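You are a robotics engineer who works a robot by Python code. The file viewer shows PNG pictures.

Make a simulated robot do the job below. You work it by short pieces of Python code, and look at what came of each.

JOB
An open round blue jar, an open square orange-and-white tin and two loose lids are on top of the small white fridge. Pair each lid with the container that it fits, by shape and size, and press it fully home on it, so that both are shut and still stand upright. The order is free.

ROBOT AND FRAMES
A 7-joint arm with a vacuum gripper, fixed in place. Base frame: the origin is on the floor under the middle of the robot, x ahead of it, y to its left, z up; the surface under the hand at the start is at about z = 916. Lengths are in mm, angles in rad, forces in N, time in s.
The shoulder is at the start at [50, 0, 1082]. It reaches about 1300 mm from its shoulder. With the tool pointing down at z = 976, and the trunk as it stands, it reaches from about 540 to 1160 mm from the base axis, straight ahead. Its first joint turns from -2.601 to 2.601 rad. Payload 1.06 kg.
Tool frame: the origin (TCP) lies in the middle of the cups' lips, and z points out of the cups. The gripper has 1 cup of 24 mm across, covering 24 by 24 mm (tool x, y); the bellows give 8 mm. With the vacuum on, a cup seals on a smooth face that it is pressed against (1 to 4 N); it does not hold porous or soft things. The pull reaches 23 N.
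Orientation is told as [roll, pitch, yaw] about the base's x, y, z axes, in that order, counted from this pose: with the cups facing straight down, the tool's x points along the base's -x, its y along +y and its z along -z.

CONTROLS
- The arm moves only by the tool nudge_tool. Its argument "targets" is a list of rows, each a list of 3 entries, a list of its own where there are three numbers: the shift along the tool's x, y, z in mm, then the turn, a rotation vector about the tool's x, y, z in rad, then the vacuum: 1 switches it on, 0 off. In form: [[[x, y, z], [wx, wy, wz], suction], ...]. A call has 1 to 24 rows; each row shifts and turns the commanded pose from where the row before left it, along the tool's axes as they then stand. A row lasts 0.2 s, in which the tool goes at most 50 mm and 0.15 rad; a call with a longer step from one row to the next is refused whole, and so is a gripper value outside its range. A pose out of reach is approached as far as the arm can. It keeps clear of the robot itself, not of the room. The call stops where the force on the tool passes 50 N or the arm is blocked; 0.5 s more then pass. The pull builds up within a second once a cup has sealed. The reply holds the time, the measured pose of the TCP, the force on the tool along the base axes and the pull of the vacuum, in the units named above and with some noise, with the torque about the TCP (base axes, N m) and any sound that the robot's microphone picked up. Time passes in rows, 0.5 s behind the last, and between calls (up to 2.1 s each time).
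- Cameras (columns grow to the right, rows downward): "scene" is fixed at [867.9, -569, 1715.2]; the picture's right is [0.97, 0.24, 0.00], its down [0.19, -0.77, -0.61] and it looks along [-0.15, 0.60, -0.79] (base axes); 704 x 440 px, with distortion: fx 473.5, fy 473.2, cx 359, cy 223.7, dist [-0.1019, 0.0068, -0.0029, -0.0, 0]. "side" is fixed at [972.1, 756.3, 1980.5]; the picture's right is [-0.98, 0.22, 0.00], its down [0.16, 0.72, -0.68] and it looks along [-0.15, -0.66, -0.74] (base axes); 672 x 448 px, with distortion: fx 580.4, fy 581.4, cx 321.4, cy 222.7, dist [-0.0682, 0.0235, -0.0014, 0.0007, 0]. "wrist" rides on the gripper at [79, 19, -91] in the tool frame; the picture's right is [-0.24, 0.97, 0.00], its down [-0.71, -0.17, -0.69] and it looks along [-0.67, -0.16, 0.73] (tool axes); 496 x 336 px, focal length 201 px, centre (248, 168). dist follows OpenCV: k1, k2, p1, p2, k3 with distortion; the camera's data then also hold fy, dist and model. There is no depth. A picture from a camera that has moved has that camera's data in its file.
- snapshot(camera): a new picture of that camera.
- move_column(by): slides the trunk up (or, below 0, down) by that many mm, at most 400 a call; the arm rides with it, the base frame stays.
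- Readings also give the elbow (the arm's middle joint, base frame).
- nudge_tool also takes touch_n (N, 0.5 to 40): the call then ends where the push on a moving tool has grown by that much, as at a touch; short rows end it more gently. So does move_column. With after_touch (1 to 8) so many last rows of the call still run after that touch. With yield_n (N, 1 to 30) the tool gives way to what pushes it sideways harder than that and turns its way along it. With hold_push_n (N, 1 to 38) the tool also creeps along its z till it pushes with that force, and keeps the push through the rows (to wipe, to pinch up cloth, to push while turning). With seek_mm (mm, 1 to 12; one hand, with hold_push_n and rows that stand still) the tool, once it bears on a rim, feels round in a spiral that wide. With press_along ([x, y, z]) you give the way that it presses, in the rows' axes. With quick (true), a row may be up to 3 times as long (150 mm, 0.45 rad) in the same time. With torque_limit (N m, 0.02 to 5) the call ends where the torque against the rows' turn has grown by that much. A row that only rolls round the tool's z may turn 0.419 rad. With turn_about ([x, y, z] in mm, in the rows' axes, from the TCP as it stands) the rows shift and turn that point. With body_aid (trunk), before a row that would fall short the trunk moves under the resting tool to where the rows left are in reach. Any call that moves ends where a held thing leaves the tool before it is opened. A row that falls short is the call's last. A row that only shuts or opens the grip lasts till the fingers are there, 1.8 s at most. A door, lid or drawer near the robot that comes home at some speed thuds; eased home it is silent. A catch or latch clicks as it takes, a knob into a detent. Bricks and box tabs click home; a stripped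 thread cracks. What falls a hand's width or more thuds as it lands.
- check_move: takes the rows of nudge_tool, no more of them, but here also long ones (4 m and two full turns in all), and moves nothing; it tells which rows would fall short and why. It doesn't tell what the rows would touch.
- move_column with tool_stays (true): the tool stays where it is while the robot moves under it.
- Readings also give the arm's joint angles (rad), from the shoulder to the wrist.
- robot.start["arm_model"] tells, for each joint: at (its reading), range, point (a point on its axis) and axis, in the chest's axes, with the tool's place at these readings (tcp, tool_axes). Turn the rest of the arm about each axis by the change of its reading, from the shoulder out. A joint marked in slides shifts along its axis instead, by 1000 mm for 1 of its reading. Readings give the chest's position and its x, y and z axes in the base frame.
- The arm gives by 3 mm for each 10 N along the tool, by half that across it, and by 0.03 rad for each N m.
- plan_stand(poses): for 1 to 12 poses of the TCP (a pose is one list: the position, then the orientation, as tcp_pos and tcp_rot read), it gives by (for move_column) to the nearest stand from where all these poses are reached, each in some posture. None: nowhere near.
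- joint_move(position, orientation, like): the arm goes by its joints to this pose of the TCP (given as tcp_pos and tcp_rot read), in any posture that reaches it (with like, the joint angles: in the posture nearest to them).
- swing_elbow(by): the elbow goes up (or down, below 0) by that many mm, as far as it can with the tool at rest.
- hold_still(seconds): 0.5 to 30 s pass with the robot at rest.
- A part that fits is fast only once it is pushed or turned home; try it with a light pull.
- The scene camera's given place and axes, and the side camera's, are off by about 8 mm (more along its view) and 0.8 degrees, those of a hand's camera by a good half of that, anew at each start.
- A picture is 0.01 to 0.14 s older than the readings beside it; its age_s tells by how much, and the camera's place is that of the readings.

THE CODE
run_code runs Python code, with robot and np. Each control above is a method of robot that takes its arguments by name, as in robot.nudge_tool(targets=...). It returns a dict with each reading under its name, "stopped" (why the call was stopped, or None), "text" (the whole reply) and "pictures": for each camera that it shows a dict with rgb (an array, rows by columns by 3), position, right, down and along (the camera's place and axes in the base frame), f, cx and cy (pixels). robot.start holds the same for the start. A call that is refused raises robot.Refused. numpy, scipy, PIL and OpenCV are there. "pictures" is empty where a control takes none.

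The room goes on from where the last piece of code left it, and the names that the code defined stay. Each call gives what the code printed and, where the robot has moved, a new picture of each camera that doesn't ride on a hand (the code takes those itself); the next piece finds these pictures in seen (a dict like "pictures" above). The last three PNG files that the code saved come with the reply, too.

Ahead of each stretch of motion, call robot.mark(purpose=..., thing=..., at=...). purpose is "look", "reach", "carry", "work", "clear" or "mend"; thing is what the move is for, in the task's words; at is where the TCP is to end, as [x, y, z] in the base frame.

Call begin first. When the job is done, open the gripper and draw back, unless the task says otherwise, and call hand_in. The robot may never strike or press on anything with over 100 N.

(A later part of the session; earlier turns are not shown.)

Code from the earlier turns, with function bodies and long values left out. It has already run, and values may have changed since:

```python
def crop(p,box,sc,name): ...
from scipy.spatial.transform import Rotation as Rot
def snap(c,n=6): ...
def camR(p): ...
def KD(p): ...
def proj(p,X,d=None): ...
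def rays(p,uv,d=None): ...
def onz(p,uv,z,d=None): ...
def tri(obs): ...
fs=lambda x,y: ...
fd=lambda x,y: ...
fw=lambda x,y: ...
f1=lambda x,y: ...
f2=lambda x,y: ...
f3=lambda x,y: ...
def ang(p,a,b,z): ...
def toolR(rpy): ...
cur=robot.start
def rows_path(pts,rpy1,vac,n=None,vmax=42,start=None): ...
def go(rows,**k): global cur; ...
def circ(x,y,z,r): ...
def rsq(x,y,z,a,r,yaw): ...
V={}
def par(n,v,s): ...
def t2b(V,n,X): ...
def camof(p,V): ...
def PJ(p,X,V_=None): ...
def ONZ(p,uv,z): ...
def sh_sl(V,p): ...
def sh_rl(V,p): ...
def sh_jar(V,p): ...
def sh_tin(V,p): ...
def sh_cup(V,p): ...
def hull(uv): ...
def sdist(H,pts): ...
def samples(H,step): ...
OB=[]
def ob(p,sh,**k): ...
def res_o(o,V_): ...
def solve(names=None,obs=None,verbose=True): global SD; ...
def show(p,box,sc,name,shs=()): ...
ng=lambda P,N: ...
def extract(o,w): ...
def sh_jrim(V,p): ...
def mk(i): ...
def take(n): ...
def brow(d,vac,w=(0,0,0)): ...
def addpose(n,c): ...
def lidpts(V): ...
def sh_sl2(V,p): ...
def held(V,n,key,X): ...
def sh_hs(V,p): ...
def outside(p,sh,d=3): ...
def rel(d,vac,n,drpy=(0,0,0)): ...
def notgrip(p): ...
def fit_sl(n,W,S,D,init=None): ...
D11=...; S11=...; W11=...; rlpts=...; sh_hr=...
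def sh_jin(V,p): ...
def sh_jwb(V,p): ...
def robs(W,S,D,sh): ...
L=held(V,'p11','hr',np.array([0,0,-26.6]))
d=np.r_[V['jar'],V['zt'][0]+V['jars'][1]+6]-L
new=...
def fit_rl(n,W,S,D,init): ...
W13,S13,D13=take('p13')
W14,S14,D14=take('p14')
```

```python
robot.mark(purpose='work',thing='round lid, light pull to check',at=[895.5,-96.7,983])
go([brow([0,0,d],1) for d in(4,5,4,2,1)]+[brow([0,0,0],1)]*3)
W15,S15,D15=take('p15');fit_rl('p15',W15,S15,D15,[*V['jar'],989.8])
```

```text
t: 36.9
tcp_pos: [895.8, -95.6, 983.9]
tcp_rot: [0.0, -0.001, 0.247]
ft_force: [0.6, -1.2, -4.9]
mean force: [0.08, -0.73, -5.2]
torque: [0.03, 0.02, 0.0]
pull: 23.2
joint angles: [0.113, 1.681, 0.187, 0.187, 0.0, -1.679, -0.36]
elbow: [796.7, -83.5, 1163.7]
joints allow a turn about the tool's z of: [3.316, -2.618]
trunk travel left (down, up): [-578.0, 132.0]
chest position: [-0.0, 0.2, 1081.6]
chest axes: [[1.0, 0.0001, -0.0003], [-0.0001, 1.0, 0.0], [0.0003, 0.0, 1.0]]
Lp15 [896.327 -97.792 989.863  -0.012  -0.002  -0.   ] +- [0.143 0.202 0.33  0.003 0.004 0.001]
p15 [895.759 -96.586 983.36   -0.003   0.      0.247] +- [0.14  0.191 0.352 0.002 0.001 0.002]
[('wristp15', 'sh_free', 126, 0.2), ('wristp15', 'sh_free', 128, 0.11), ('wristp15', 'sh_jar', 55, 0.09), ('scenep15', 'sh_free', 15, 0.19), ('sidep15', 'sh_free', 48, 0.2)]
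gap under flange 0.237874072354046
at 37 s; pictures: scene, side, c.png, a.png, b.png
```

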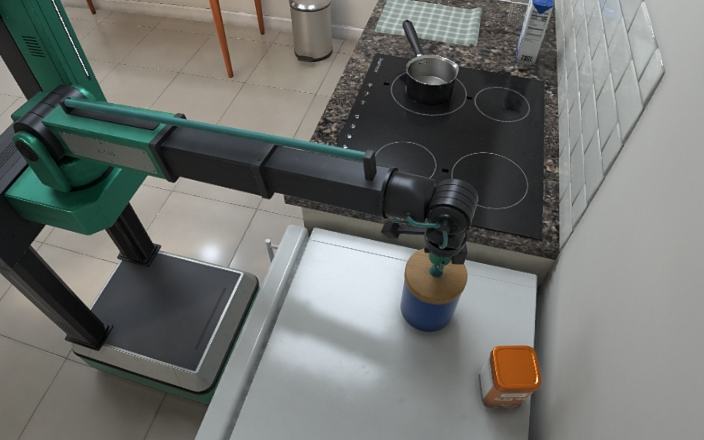

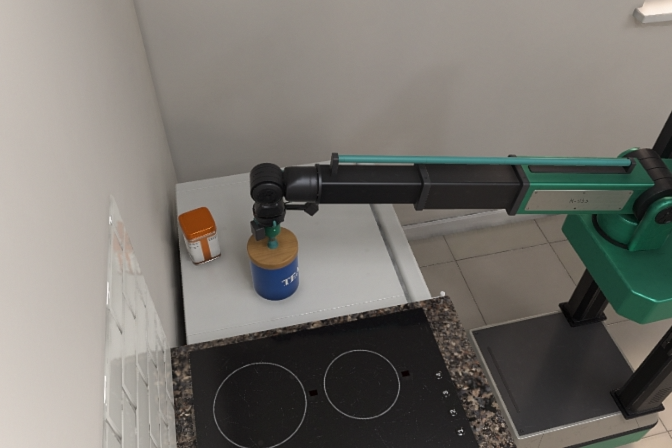

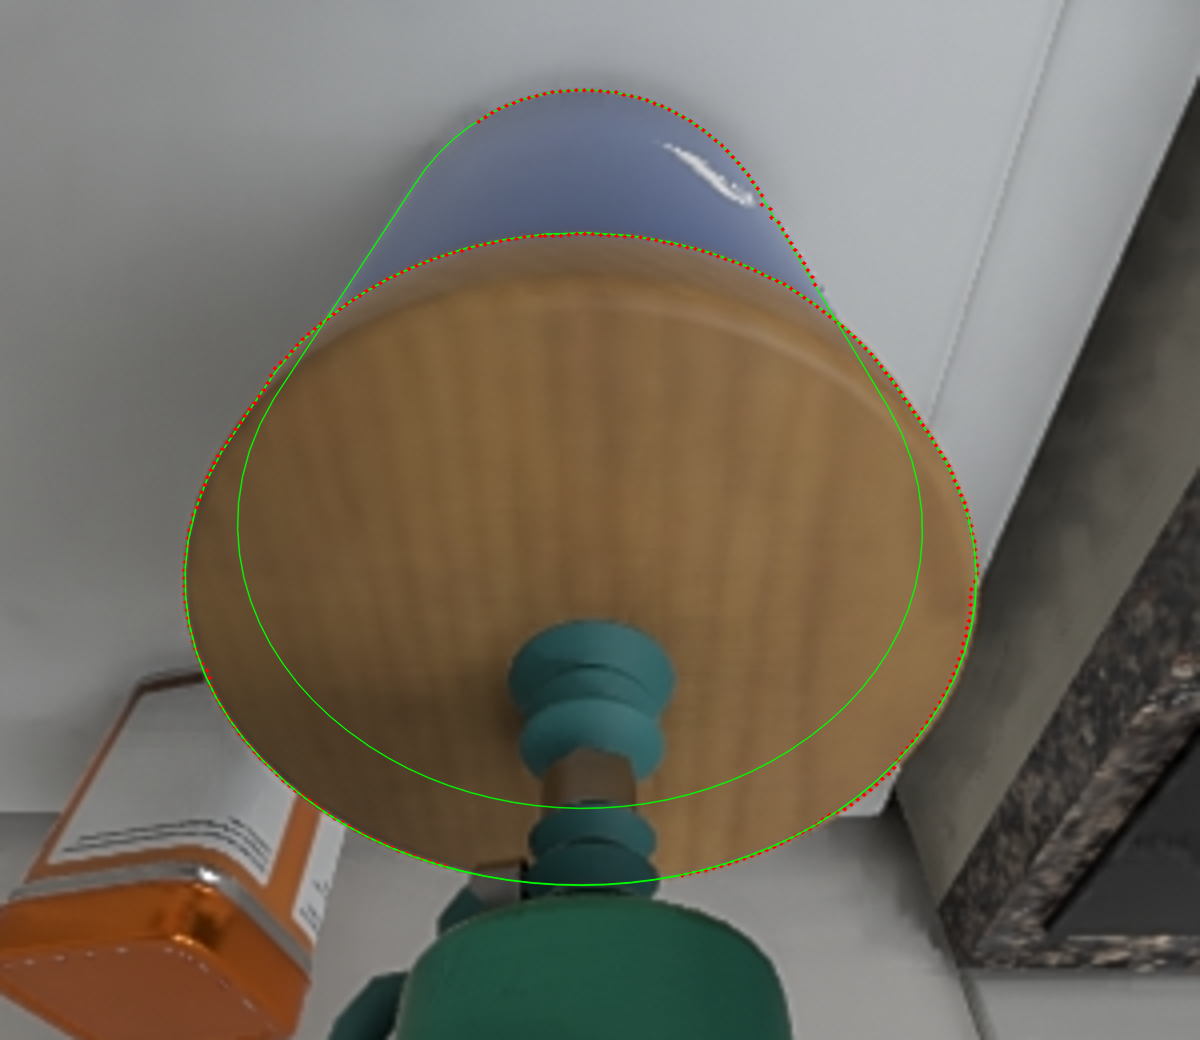

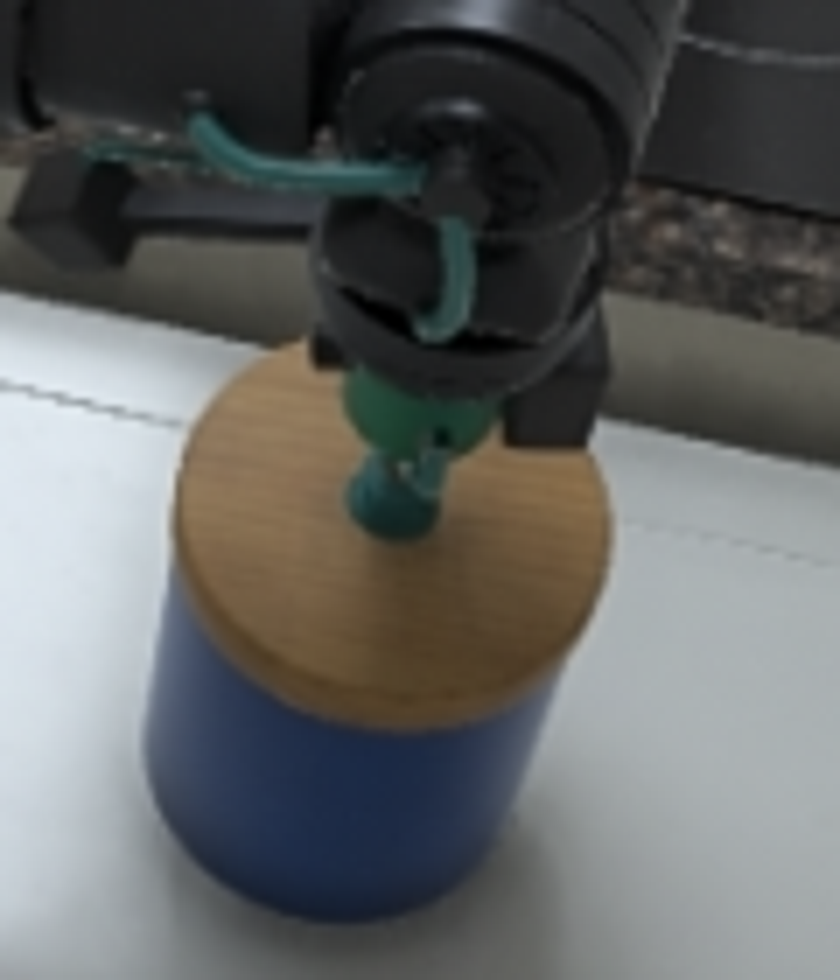

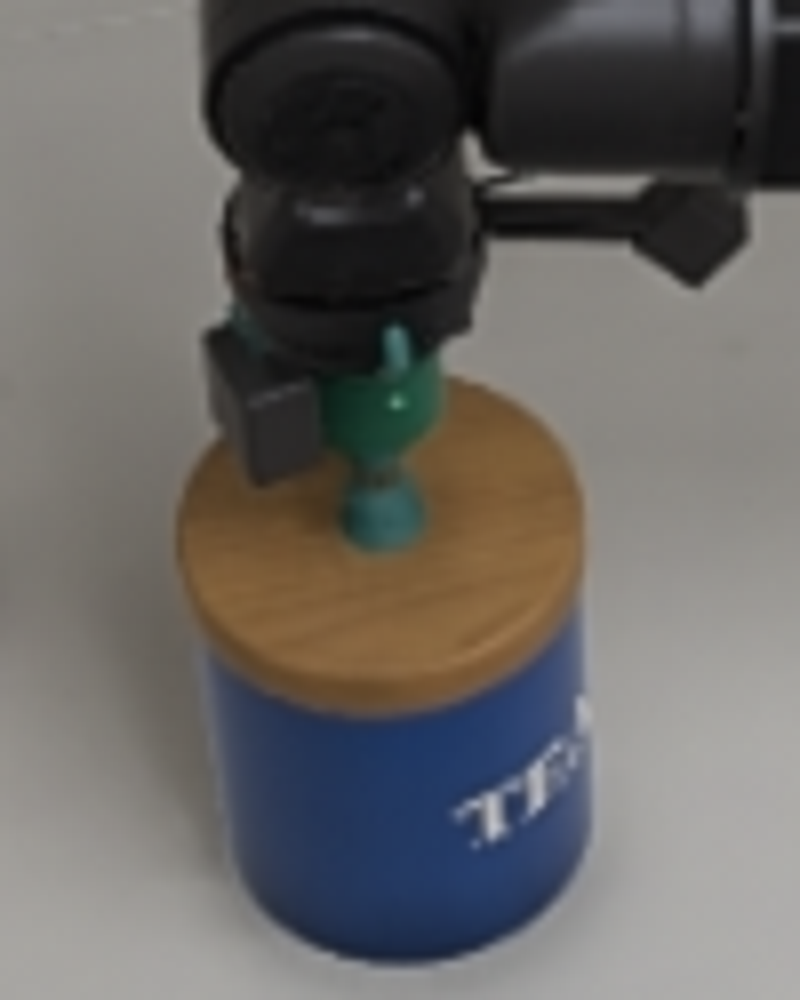

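```python
robot.mark(purpose='clear',thing='round lid on the jar',at=[790,-96,1110])
go([brow([0,0,-2],1),brow([0,0,0],0),brow([0,0,0],0),brow([0,0,0],0)])
if cur['pull']<2:
    go(rows_path([[896,-96,1095],[790,-96,1110]],[0,0,.247],0))
    W16,S16,D16=take('p16')
    par('F1',[1059,-233,948.3,0,0,.243],[4,4,4,.1,.1,.05]);par('F2',[896.3,-98,989.8,0,0,0],[4,4,4,.1,.1,.001])
    def sh_f1(V,p): return Rot.from_euler('xyz',V['F1'][3:]).apply(lidpts(V))+V['F1'][:3]
    def sh_f2(V,p): return Rot.from_euler('xyz',V['F2'][3:]).apply(rlpts(V))+V['F2'][:3]
    new=[ob(S16,sh_f1,mode=[-.7,0,.7],m=lambda P,N:N[:,1]<.5),ob(D16,sh_f1,mode=[-.7,0,.7]),ob(S16,sh_f2,mode=[-.7,0,.7],thr=4),ob(D16,sh_f2,mode=[-.7,0,.7],thr=4),ob(W16,sh_f2,mode=[-.7,0,.7],thr=4,m=ng),ob(W16,sh_f1,mode=[0,0,1],m=ng)]
    for w_ in(2,1.5):
        for o in new:extract(o,w_)
        solve(names=['F1','F2','p16'],obs=new,verbose=w_==1.5)
    OB[:]=[o for o in OB if not any(o is q for q in new)]
    show(S16,(380,225,570,425),5,'a.png');show(D16,(160,185,320,315),7,'b.png');show(W16,(80,60,380,280),4,'c.png')
```

```text
t: 38.2
tcp_pos: [895.0, -96.6, 985.7]
tcp_rot: [0.0, 0.005, 0.246]
ft_force: [0.1, -0.3, 4.0]
mean force: [-0.31, 0.02, 3.67]
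torque: [0.0, 0.0, 0.0]
pull: 0.1
joint angles: [0.112, 1.682, 0.188, 0.188, -0.002, -1.688, -0.36]
elbow: [797.3, -84.8, 1167.5]
joints allow a turn about the tool's z of: [3.316, -2.618]
trunk travel left (down, up): [-578.0, 132.0]
chest position: [0.5, 0.1, 1082.2]
chest axes: [[1.0, 0.0, 0.0003], [0.0, 1.0, 0.0], [-0.0003, 0.0, 1.0]]
t: 40.0
tcp_pos: [788.9, -95.7, 1107.1]
tcp_rot: [0.0, -0.005, 0.245]
ft_force: [0.1, 0.1, 1.0]
torque: [0.0, 0.01, -0.01]
pull: 0.1
joint angles: [0.127, 1.855, 0.148, 0.148, 0.0, -1.852, -0.374]
elbow: [694.9, -81.1, 1274.9]
joints allow a turn about the tool's z of: [3.316, -2.618]
trunk travel left (down, up): [-578.0, 132.0]
chest position: [0.8, 0.1, 1082.2]
chest axes: [[1.0, 0.0, 0.0], [0.0, 1.0, 0.0], [0.0, 0.0, 1.0]]
F1 [1059.004 -232.633  948.068    0.018    0.002    0.248] +- [0.178 0.17  0.247 0.007 0.007 0.008]
F2 [896.238 -97.362 989.594   0.003  -0.001  -0.   ] +- [0.169 0.169 0.218 0.005 0.007 0.001]
p16 [ 789.239  -95.087 1108.321    0.      -0.007    0.246] +- [0.393 0.36  0.458 0.002 0.002 0.001]
[('scenep16', 'sh_f1', 48, 0.11), ('sidep16', 'sh_f1', 56, 0.21), ('scenep16', 'sh_f2', 95, 0.1), ('sidep16', 'sh_f2', 75, 0.11), ('wristp16', 'sh_f2', 96, 0.1), ('wristp16', 'sh_f1', 63, 0.1)]
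at 40 s; pictures: scene, side, a.png, b.png, c.png
```

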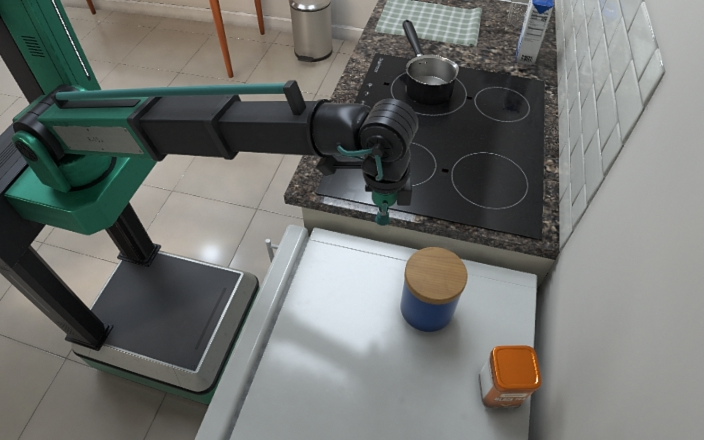

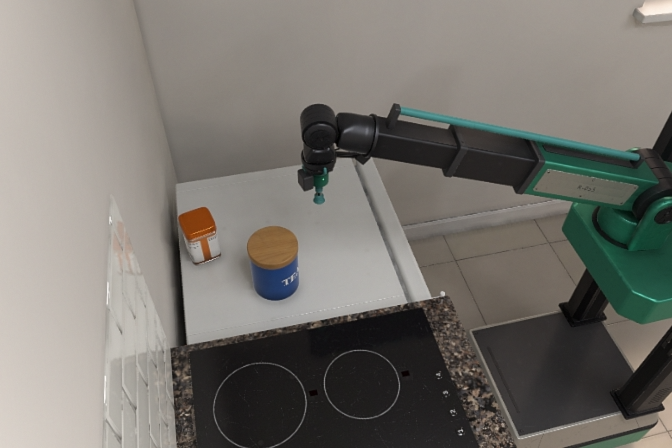

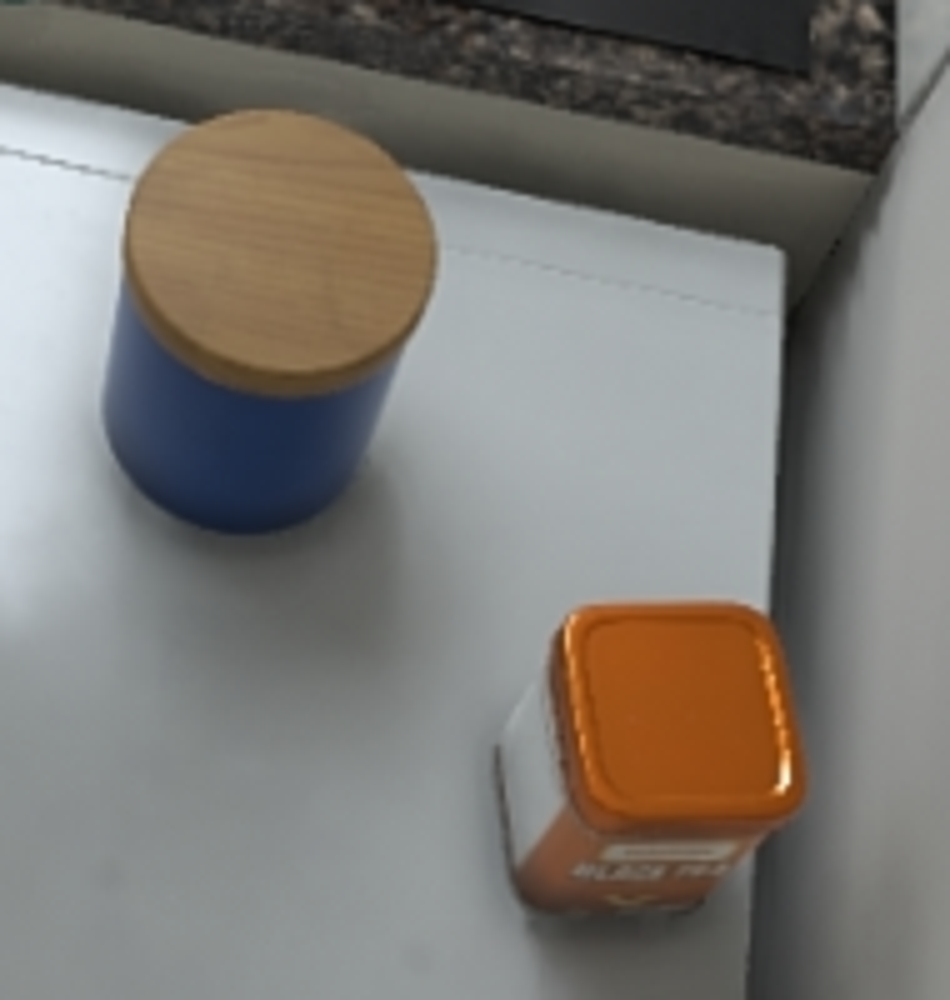

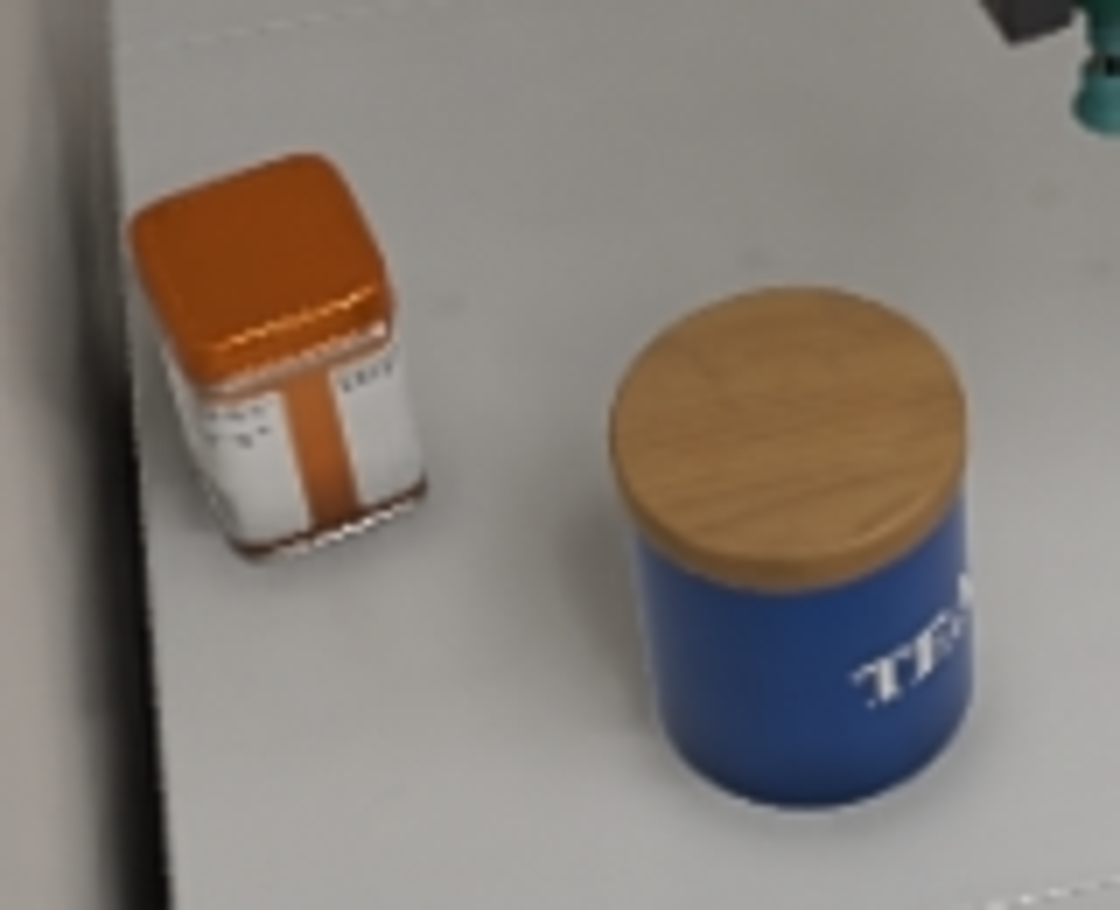

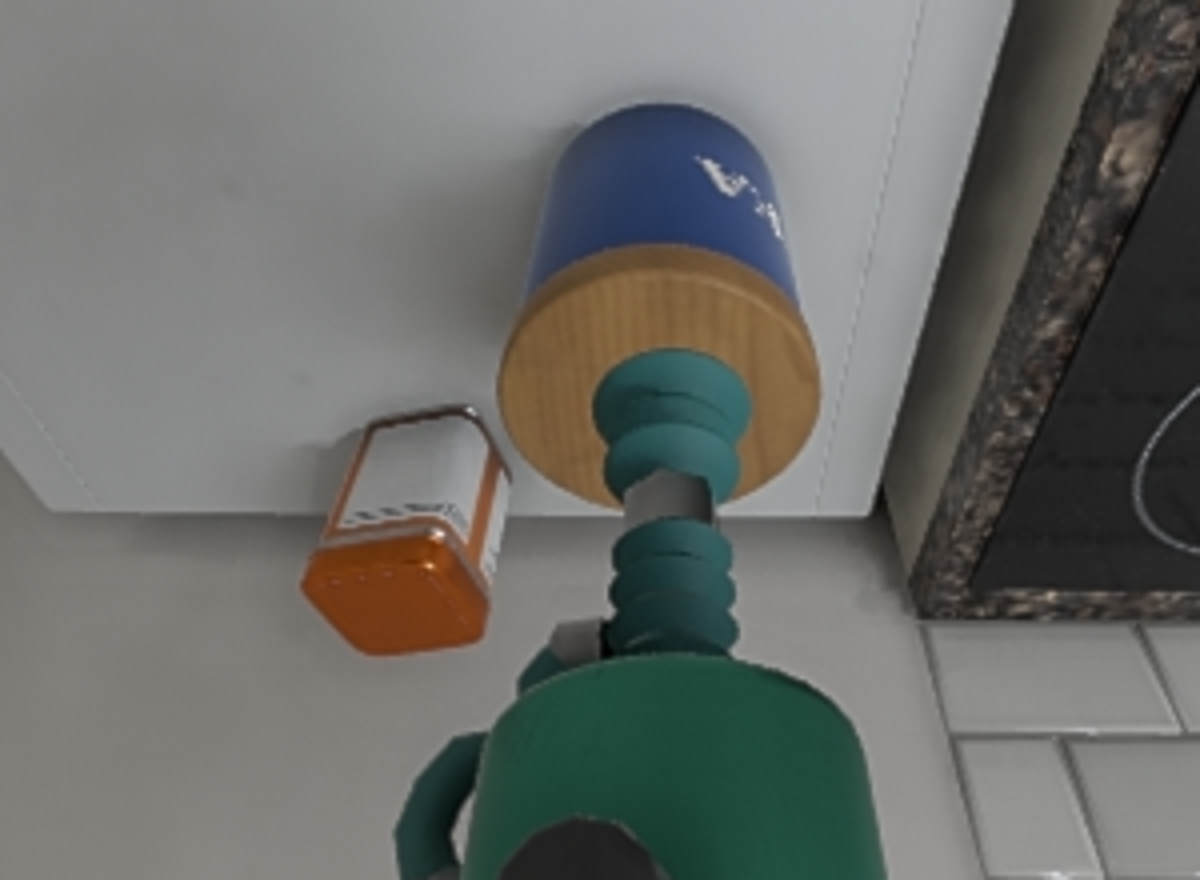

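Request:
hand_in()

```text
Handed in.
```

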